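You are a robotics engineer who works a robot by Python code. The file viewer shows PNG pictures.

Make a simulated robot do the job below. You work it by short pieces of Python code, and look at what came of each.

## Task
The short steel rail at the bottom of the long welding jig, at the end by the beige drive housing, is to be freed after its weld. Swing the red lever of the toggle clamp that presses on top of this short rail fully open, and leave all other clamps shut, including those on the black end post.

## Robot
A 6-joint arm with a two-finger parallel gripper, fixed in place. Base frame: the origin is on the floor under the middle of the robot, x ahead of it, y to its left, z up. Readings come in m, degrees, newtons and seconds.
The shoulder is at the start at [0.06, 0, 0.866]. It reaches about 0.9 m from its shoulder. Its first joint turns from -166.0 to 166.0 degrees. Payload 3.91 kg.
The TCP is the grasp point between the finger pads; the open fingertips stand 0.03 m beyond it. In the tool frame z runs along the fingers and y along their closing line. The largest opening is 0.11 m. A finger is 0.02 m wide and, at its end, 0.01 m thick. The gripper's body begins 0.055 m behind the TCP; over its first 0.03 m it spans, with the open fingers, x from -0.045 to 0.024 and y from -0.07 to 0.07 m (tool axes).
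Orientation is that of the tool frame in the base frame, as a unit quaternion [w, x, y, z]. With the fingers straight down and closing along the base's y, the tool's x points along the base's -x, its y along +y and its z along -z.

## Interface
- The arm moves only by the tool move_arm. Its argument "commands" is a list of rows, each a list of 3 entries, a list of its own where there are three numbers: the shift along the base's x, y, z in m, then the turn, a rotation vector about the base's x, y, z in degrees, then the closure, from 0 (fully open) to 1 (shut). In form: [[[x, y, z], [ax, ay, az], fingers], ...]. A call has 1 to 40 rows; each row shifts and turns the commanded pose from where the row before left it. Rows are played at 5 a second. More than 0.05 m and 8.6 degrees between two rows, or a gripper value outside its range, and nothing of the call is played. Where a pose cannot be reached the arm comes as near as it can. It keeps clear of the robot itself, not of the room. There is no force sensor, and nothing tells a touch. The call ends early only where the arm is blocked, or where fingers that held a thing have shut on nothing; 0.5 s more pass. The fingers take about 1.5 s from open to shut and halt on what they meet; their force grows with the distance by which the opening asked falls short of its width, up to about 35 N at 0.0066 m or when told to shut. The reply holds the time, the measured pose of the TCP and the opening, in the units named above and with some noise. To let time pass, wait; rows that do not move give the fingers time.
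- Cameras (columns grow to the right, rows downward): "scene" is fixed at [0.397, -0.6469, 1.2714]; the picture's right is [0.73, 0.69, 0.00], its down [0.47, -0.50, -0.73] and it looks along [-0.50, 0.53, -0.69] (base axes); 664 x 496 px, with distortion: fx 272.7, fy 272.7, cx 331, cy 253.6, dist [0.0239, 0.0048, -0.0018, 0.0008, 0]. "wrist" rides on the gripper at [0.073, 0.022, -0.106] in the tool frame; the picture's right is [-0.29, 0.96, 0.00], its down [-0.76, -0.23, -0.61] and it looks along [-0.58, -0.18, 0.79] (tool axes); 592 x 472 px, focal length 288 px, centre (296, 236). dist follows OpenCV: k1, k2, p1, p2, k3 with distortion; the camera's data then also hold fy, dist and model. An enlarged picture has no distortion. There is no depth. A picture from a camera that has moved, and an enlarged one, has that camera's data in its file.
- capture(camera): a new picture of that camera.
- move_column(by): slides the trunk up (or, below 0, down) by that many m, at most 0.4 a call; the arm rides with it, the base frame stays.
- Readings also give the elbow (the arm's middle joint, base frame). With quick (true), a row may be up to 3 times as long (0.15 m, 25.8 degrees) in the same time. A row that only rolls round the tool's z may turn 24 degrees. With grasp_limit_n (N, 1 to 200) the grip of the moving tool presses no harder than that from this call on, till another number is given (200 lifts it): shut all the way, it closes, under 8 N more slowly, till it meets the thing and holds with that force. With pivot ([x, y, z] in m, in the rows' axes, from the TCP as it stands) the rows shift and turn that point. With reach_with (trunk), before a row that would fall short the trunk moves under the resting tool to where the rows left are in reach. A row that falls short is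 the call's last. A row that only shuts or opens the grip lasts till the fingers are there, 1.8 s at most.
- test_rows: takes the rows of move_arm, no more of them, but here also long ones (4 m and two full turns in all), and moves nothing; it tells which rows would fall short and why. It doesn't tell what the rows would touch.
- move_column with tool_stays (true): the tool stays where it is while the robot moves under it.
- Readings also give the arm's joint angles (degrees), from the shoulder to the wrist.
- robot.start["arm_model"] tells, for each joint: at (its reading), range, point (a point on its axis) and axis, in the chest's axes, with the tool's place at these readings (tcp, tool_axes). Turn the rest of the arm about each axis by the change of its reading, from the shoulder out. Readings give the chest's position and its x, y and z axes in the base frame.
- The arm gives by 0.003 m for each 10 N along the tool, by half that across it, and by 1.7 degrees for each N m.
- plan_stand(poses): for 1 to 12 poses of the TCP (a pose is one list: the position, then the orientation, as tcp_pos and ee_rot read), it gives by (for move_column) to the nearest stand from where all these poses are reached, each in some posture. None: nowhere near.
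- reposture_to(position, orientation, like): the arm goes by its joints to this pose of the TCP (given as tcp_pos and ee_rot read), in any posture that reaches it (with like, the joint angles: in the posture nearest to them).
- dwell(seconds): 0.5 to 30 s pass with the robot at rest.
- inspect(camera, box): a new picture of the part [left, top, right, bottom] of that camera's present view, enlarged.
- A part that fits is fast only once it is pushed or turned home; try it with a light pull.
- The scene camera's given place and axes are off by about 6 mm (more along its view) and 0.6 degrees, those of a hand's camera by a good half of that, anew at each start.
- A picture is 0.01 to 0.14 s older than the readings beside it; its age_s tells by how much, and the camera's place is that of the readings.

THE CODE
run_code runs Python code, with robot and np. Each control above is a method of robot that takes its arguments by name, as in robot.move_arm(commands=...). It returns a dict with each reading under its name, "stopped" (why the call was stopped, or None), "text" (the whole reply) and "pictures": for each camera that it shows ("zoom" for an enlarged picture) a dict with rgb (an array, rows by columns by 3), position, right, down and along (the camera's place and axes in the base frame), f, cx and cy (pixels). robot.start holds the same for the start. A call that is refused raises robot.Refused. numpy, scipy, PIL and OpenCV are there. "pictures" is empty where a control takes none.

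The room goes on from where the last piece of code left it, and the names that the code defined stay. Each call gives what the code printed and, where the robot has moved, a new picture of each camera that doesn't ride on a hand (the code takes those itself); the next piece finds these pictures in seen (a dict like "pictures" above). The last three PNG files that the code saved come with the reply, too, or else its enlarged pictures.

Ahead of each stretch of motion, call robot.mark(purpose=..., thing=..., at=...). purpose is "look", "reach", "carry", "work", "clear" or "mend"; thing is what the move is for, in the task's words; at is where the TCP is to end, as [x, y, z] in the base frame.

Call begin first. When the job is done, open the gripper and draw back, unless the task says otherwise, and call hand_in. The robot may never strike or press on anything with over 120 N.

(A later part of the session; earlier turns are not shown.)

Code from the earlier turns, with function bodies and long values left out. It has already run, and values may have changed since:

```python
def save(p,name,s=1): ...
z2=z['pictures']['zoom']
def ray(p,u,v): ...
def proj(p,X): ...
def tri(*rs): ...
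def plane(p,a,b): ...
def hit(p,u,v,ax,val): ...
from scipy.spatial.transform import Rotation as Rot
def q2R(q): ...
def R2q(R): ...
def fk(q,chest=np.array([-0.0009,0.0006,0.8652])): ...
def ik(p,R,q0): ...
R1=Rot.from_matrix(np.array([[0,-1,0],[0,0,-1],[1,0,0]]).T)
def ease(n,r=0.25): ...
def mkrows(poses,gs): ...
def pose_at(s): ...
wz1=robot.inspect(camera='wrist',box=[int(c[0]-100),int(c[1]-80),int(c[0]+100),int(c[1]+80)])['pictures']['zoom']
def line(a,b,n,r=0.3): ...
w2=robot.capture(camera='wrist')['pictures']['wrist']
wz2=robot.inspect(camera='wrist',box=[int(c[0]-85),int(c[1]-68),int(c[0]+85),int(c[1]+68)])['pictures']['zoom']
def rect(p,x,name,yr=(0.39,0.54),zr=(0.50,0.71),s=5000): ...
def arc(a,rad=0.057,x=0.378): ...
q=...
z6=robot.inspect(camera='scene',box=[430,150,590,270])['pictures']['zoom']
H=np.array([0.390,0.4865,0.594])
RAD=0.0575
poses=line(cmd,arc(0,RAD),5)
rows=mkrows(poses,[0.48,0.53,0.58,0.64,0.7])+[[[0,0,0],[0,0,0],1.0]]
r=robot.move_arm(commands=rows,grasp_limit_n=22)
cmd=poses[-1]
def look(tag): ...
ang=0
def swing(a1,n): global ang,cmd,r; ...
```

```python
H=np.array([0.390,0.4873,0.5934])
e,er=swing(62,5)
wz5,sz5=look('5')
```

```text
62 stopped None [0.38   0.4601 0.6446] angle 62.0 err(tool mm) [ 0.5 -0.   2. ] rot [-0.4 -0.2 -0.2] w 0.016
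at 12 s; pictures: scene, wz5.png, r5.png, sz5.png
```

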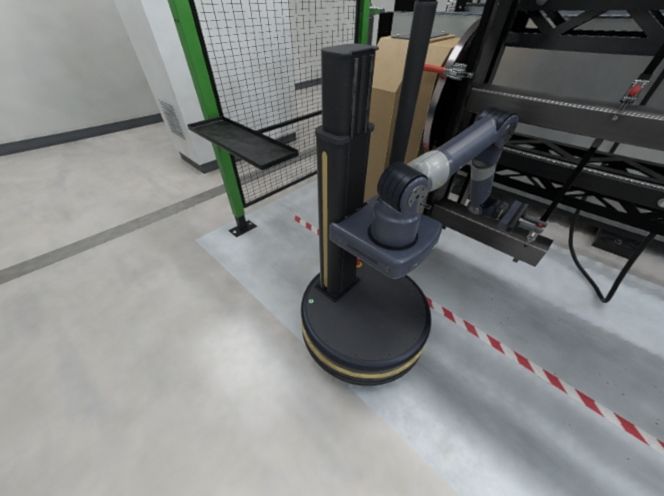

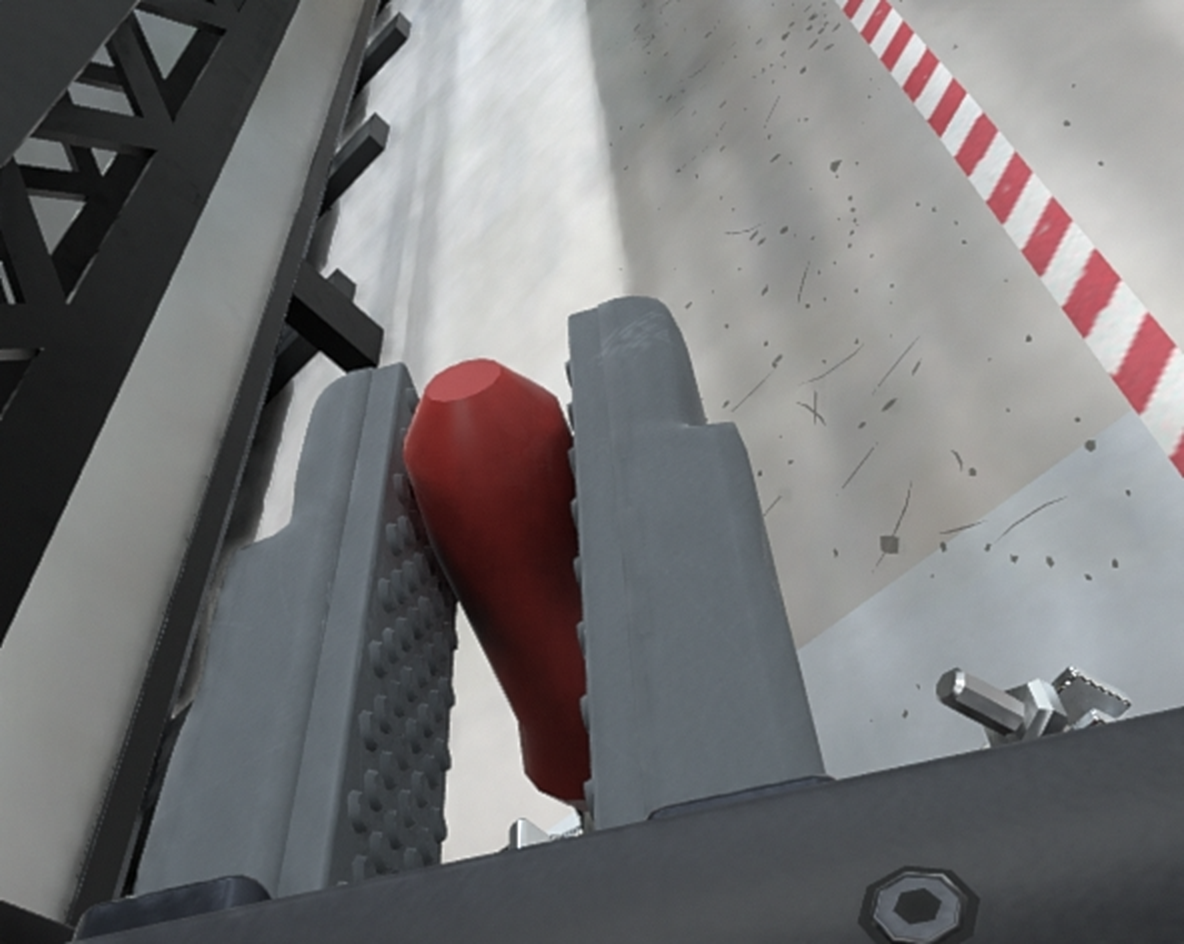

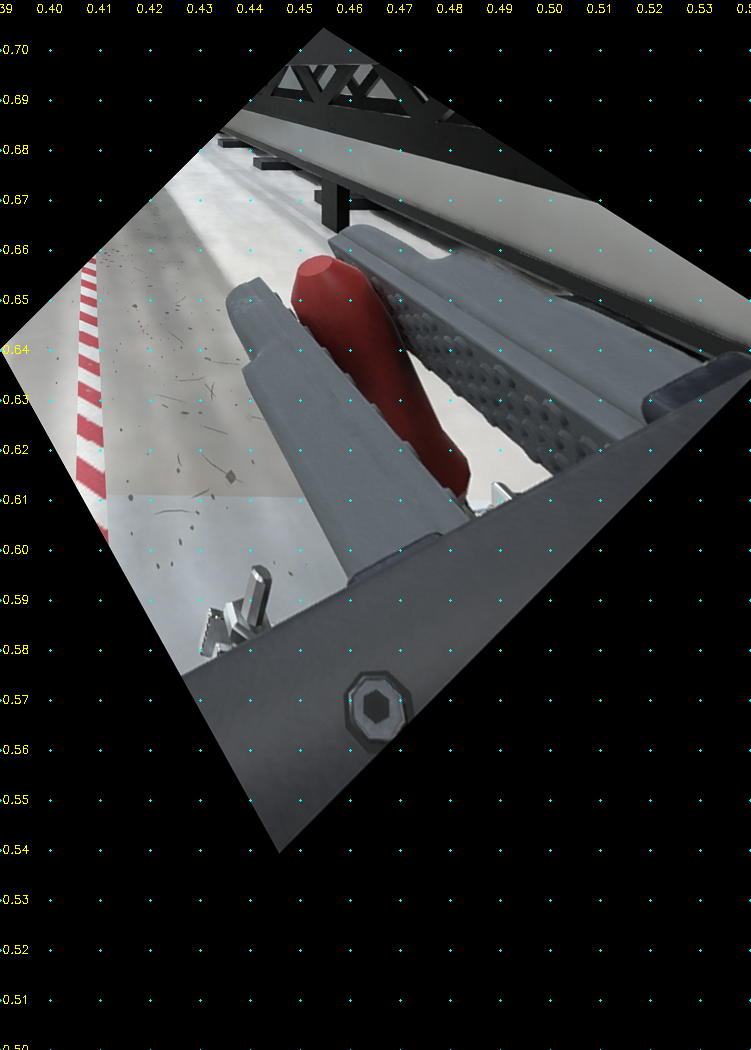

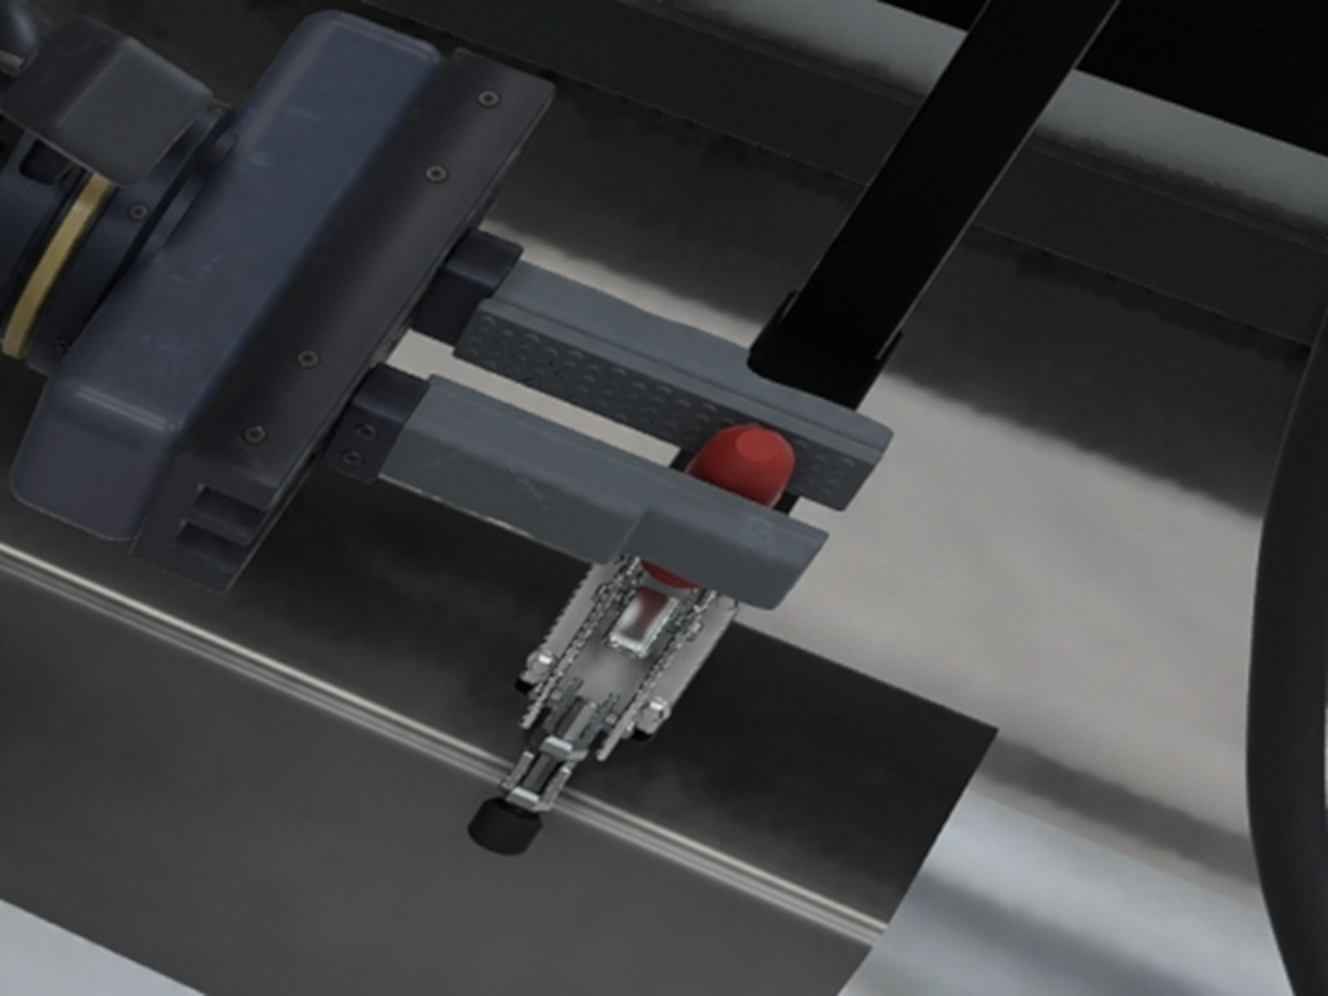

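```python
e,er=swing(69,3)
wz6,sz6=look('6')
```

```text
69 stopped None [0.3788 0.461  0.6432] angle 62.2 err(tool mm) [-1.6  6.7  0.8] rot [-0.7 -0.2  0.9] w 0.0169
at 13 s; pictures: scene, wz6.png, r6.png, sz6.png
```

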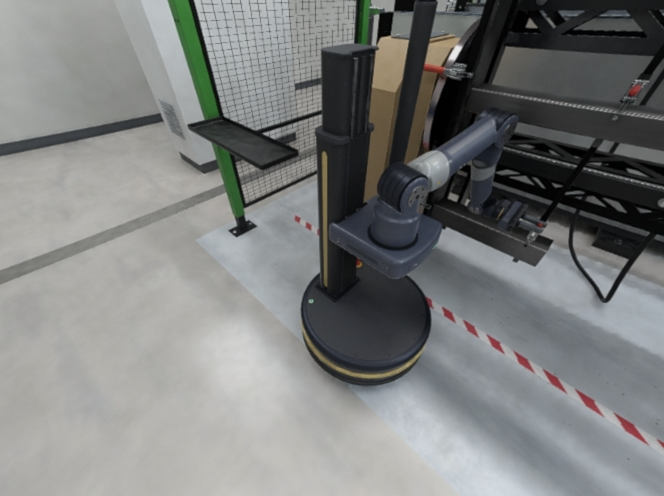

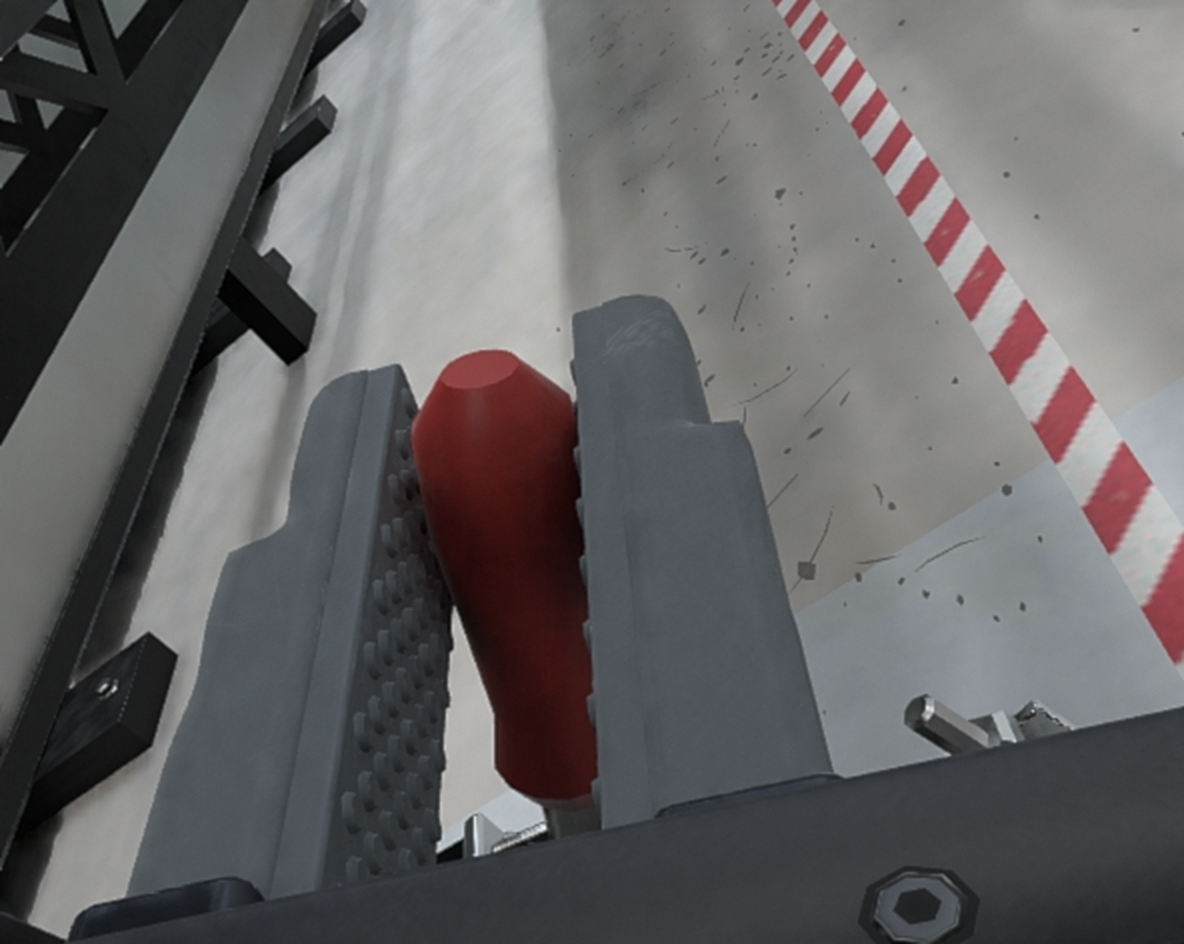

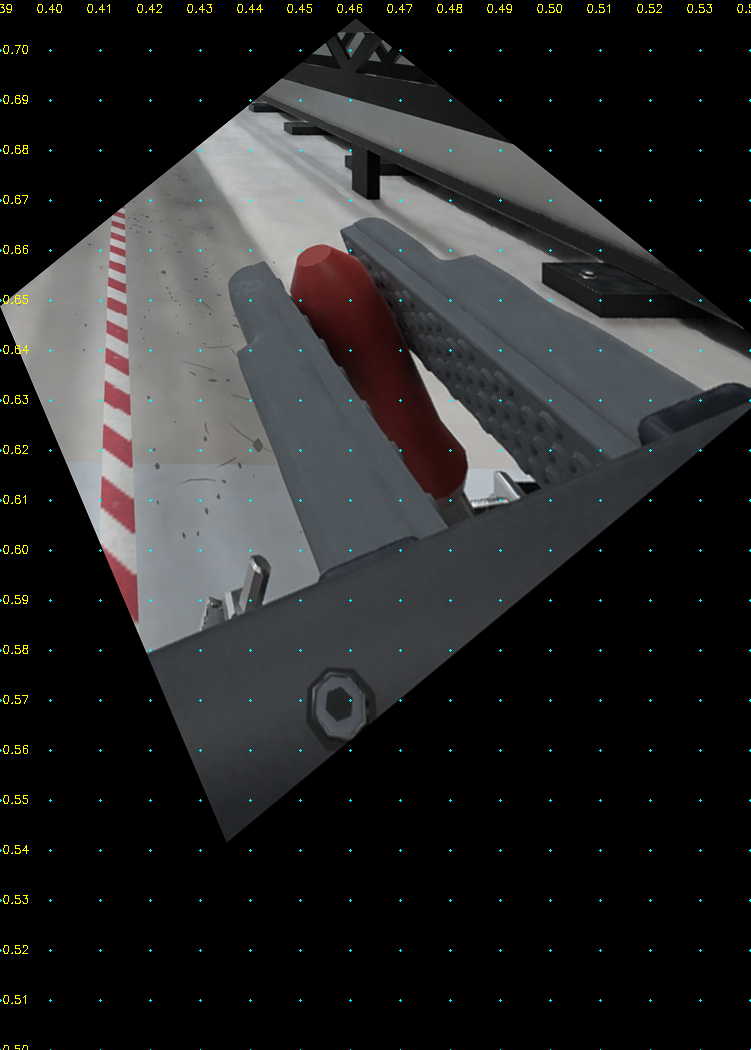

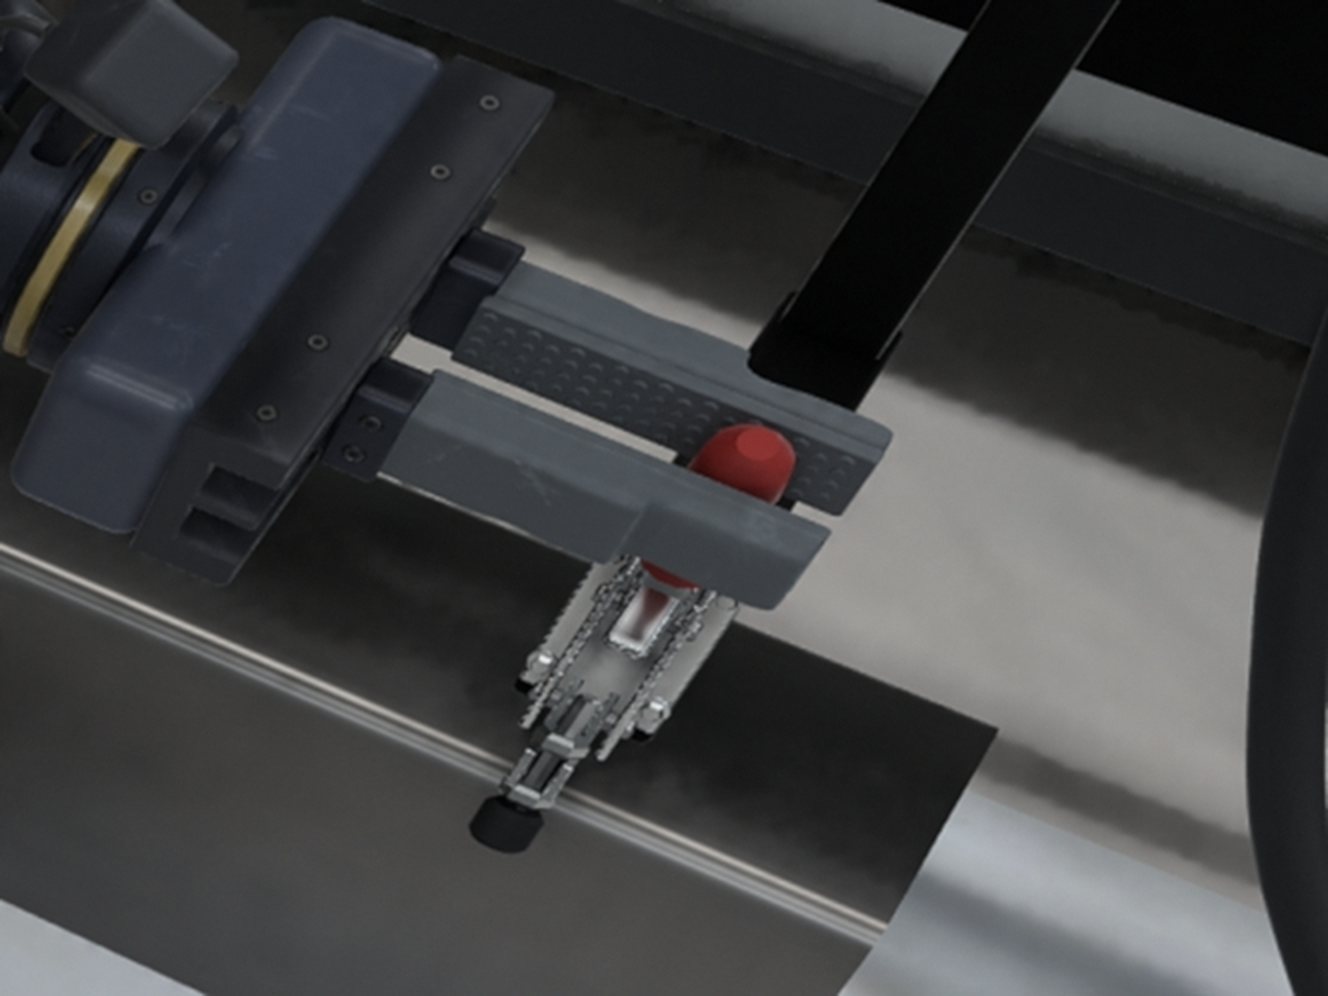

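```python
a=cmd[0];b=arc(63,RAD)[0]
pts=[a,b+[-0.003,0,0],b+[-0.015,0,0],b+[-0.033,0,0],b+[-0.052,-0.008,0.003],b+[-0.066,-0.028,0.010],b+[-0.075,-0.056,0.018],b+[-0.079,-0.082,0.025],b+[-0.080,-0.098,0.029],b+[-0.080,-0.103,0.030]]
poses=[(np.array(p),cmd[1]) for p in pts]
rows=[[[0,0,0],[0,0,0],0.69]]+mkrows(poses,[0.64,0.64,0.64,0.6,0.45,0.3,0.15,0,0])
robot.mark(purpose='clear',thing='red lever of the toggle clamp on the short rail',at=poses[-1][0].tolist())
r=robot.move_arm(commands=rows);print(r['text']);cmd=poses[-1]
w7=robot.capture(camera='wrist')['pictures']['wrist'];save(w7,'w7.png',2)
sz7=robot.inspect(camera='scene',box=[500,200,570,255])['pictures']['zoom']; save(sz7,'sz7.png',2)
z9=robot.inspect(camera='scene',box=[380,40,664,280])['pictures']['zoom']; save(z9,'z9.png',2)
```

```text
time: 15.6
tcp_pos: [0.298, 0.3575, 0.6737]
ee_rot: [-0.129, 0.697, -0.127, 0.694]
width: 0.1093
joint angles: [-84.7, 71.2, 0.0, 99.9, -95.3, 89.0, 12.1]
elbow: [0.0902, 0.3335, 1.011]
joints allow a turn about the tool's z of: [160.0, -180.0]
trunk travel left (down, up): [-0.306, 0.284]
chest position: [-0.001, 0.0012, 0.8665]
chest axes: [[1.0, 0.0, 0.0001], [0.0, 1.0, -0.0017], [-0.0001, 0.0017, 1.0]]
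at 16 s; pictures: scene, w7.png, sz7.png, z9.png
```

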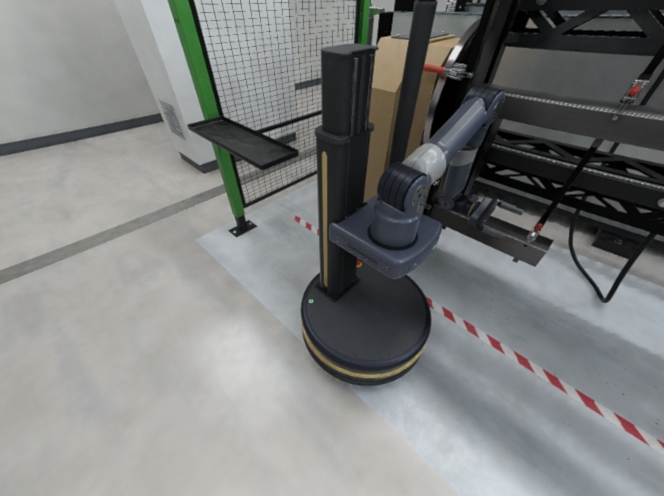

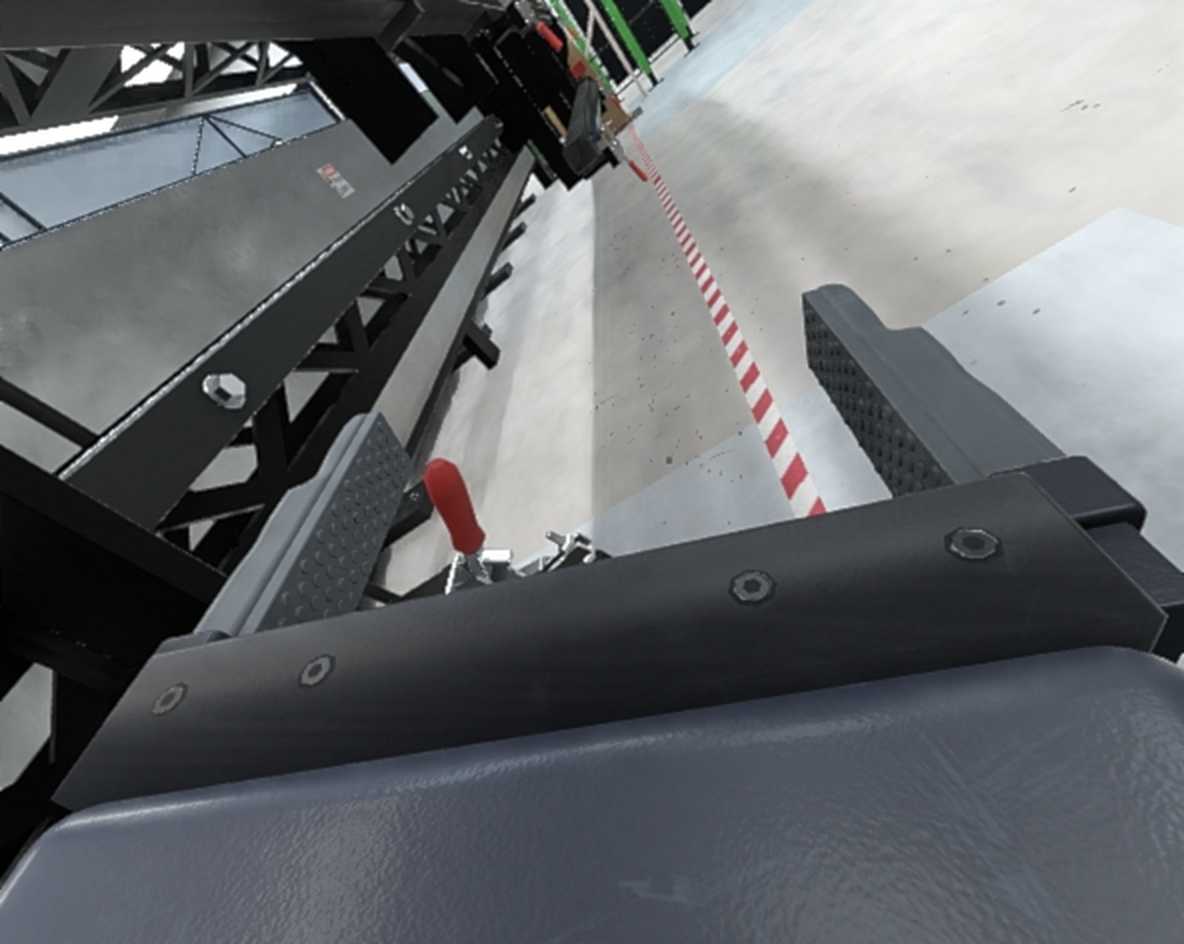

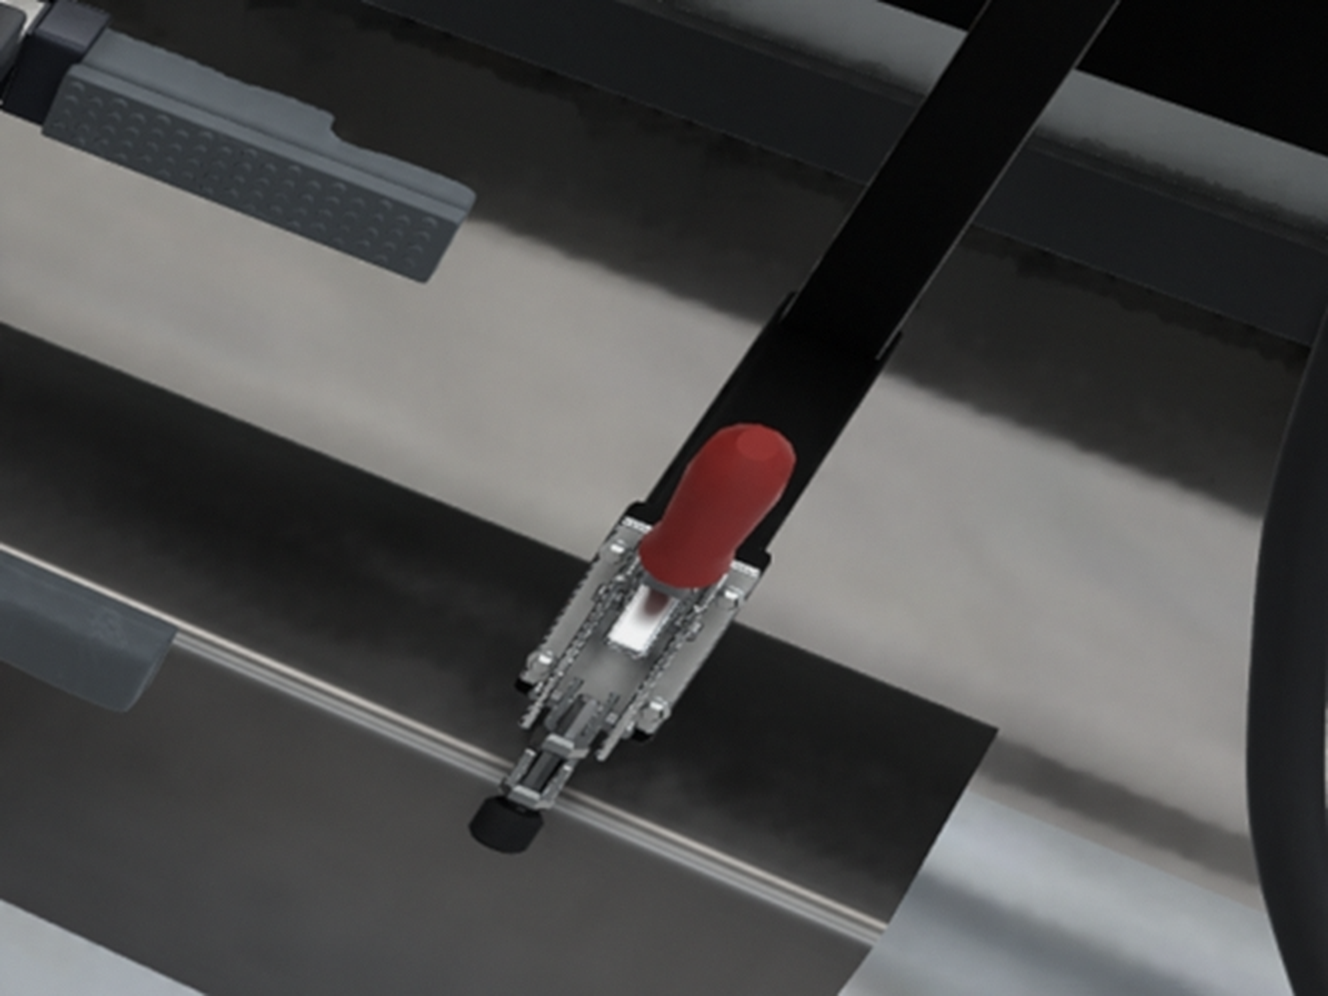

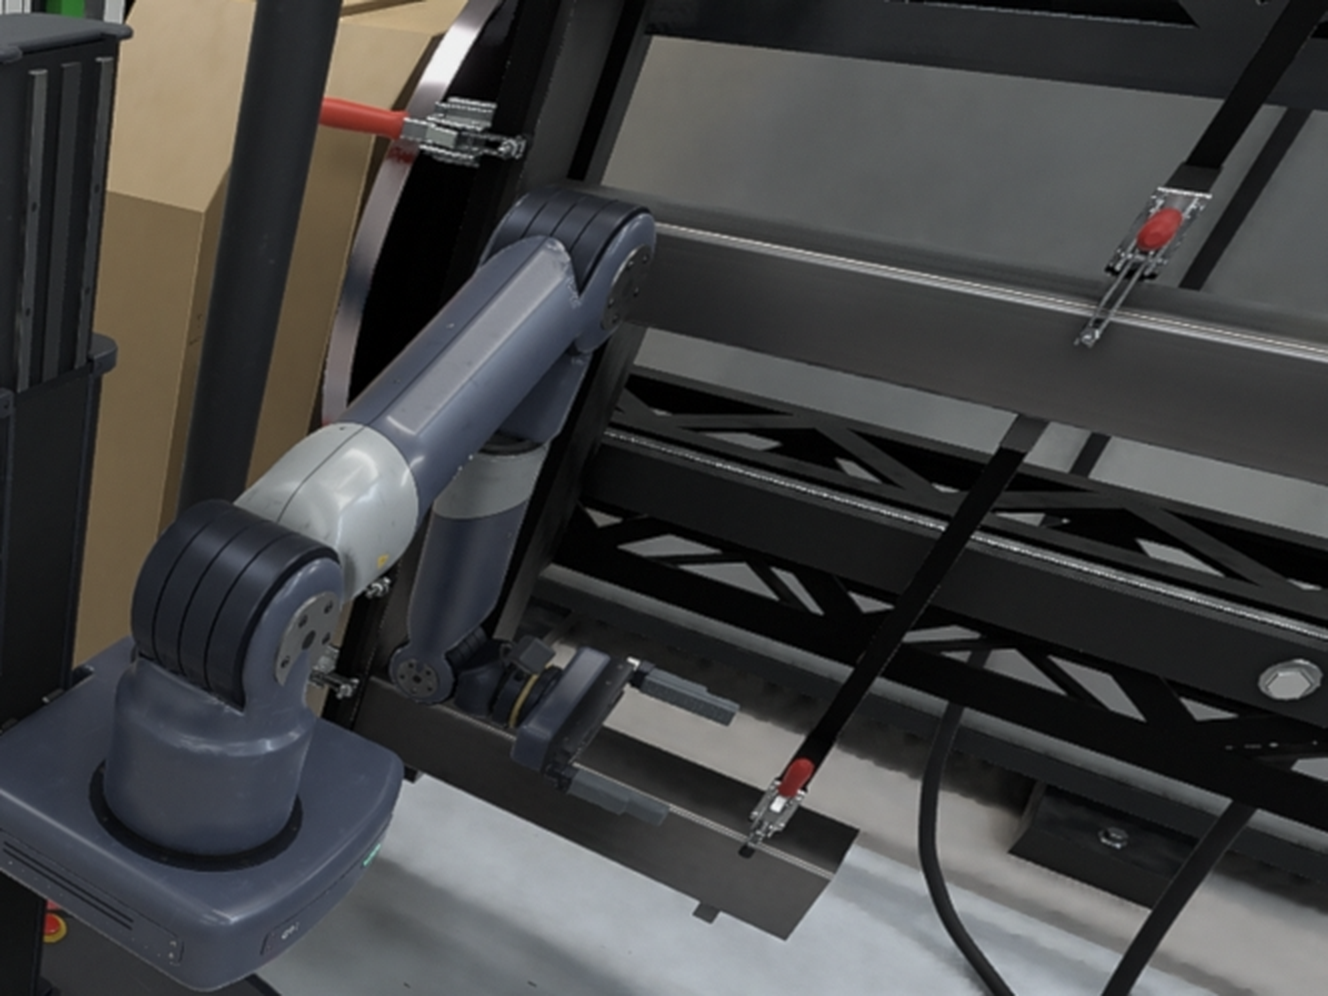

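Request:
hand_in()

```text
Handed in.
```

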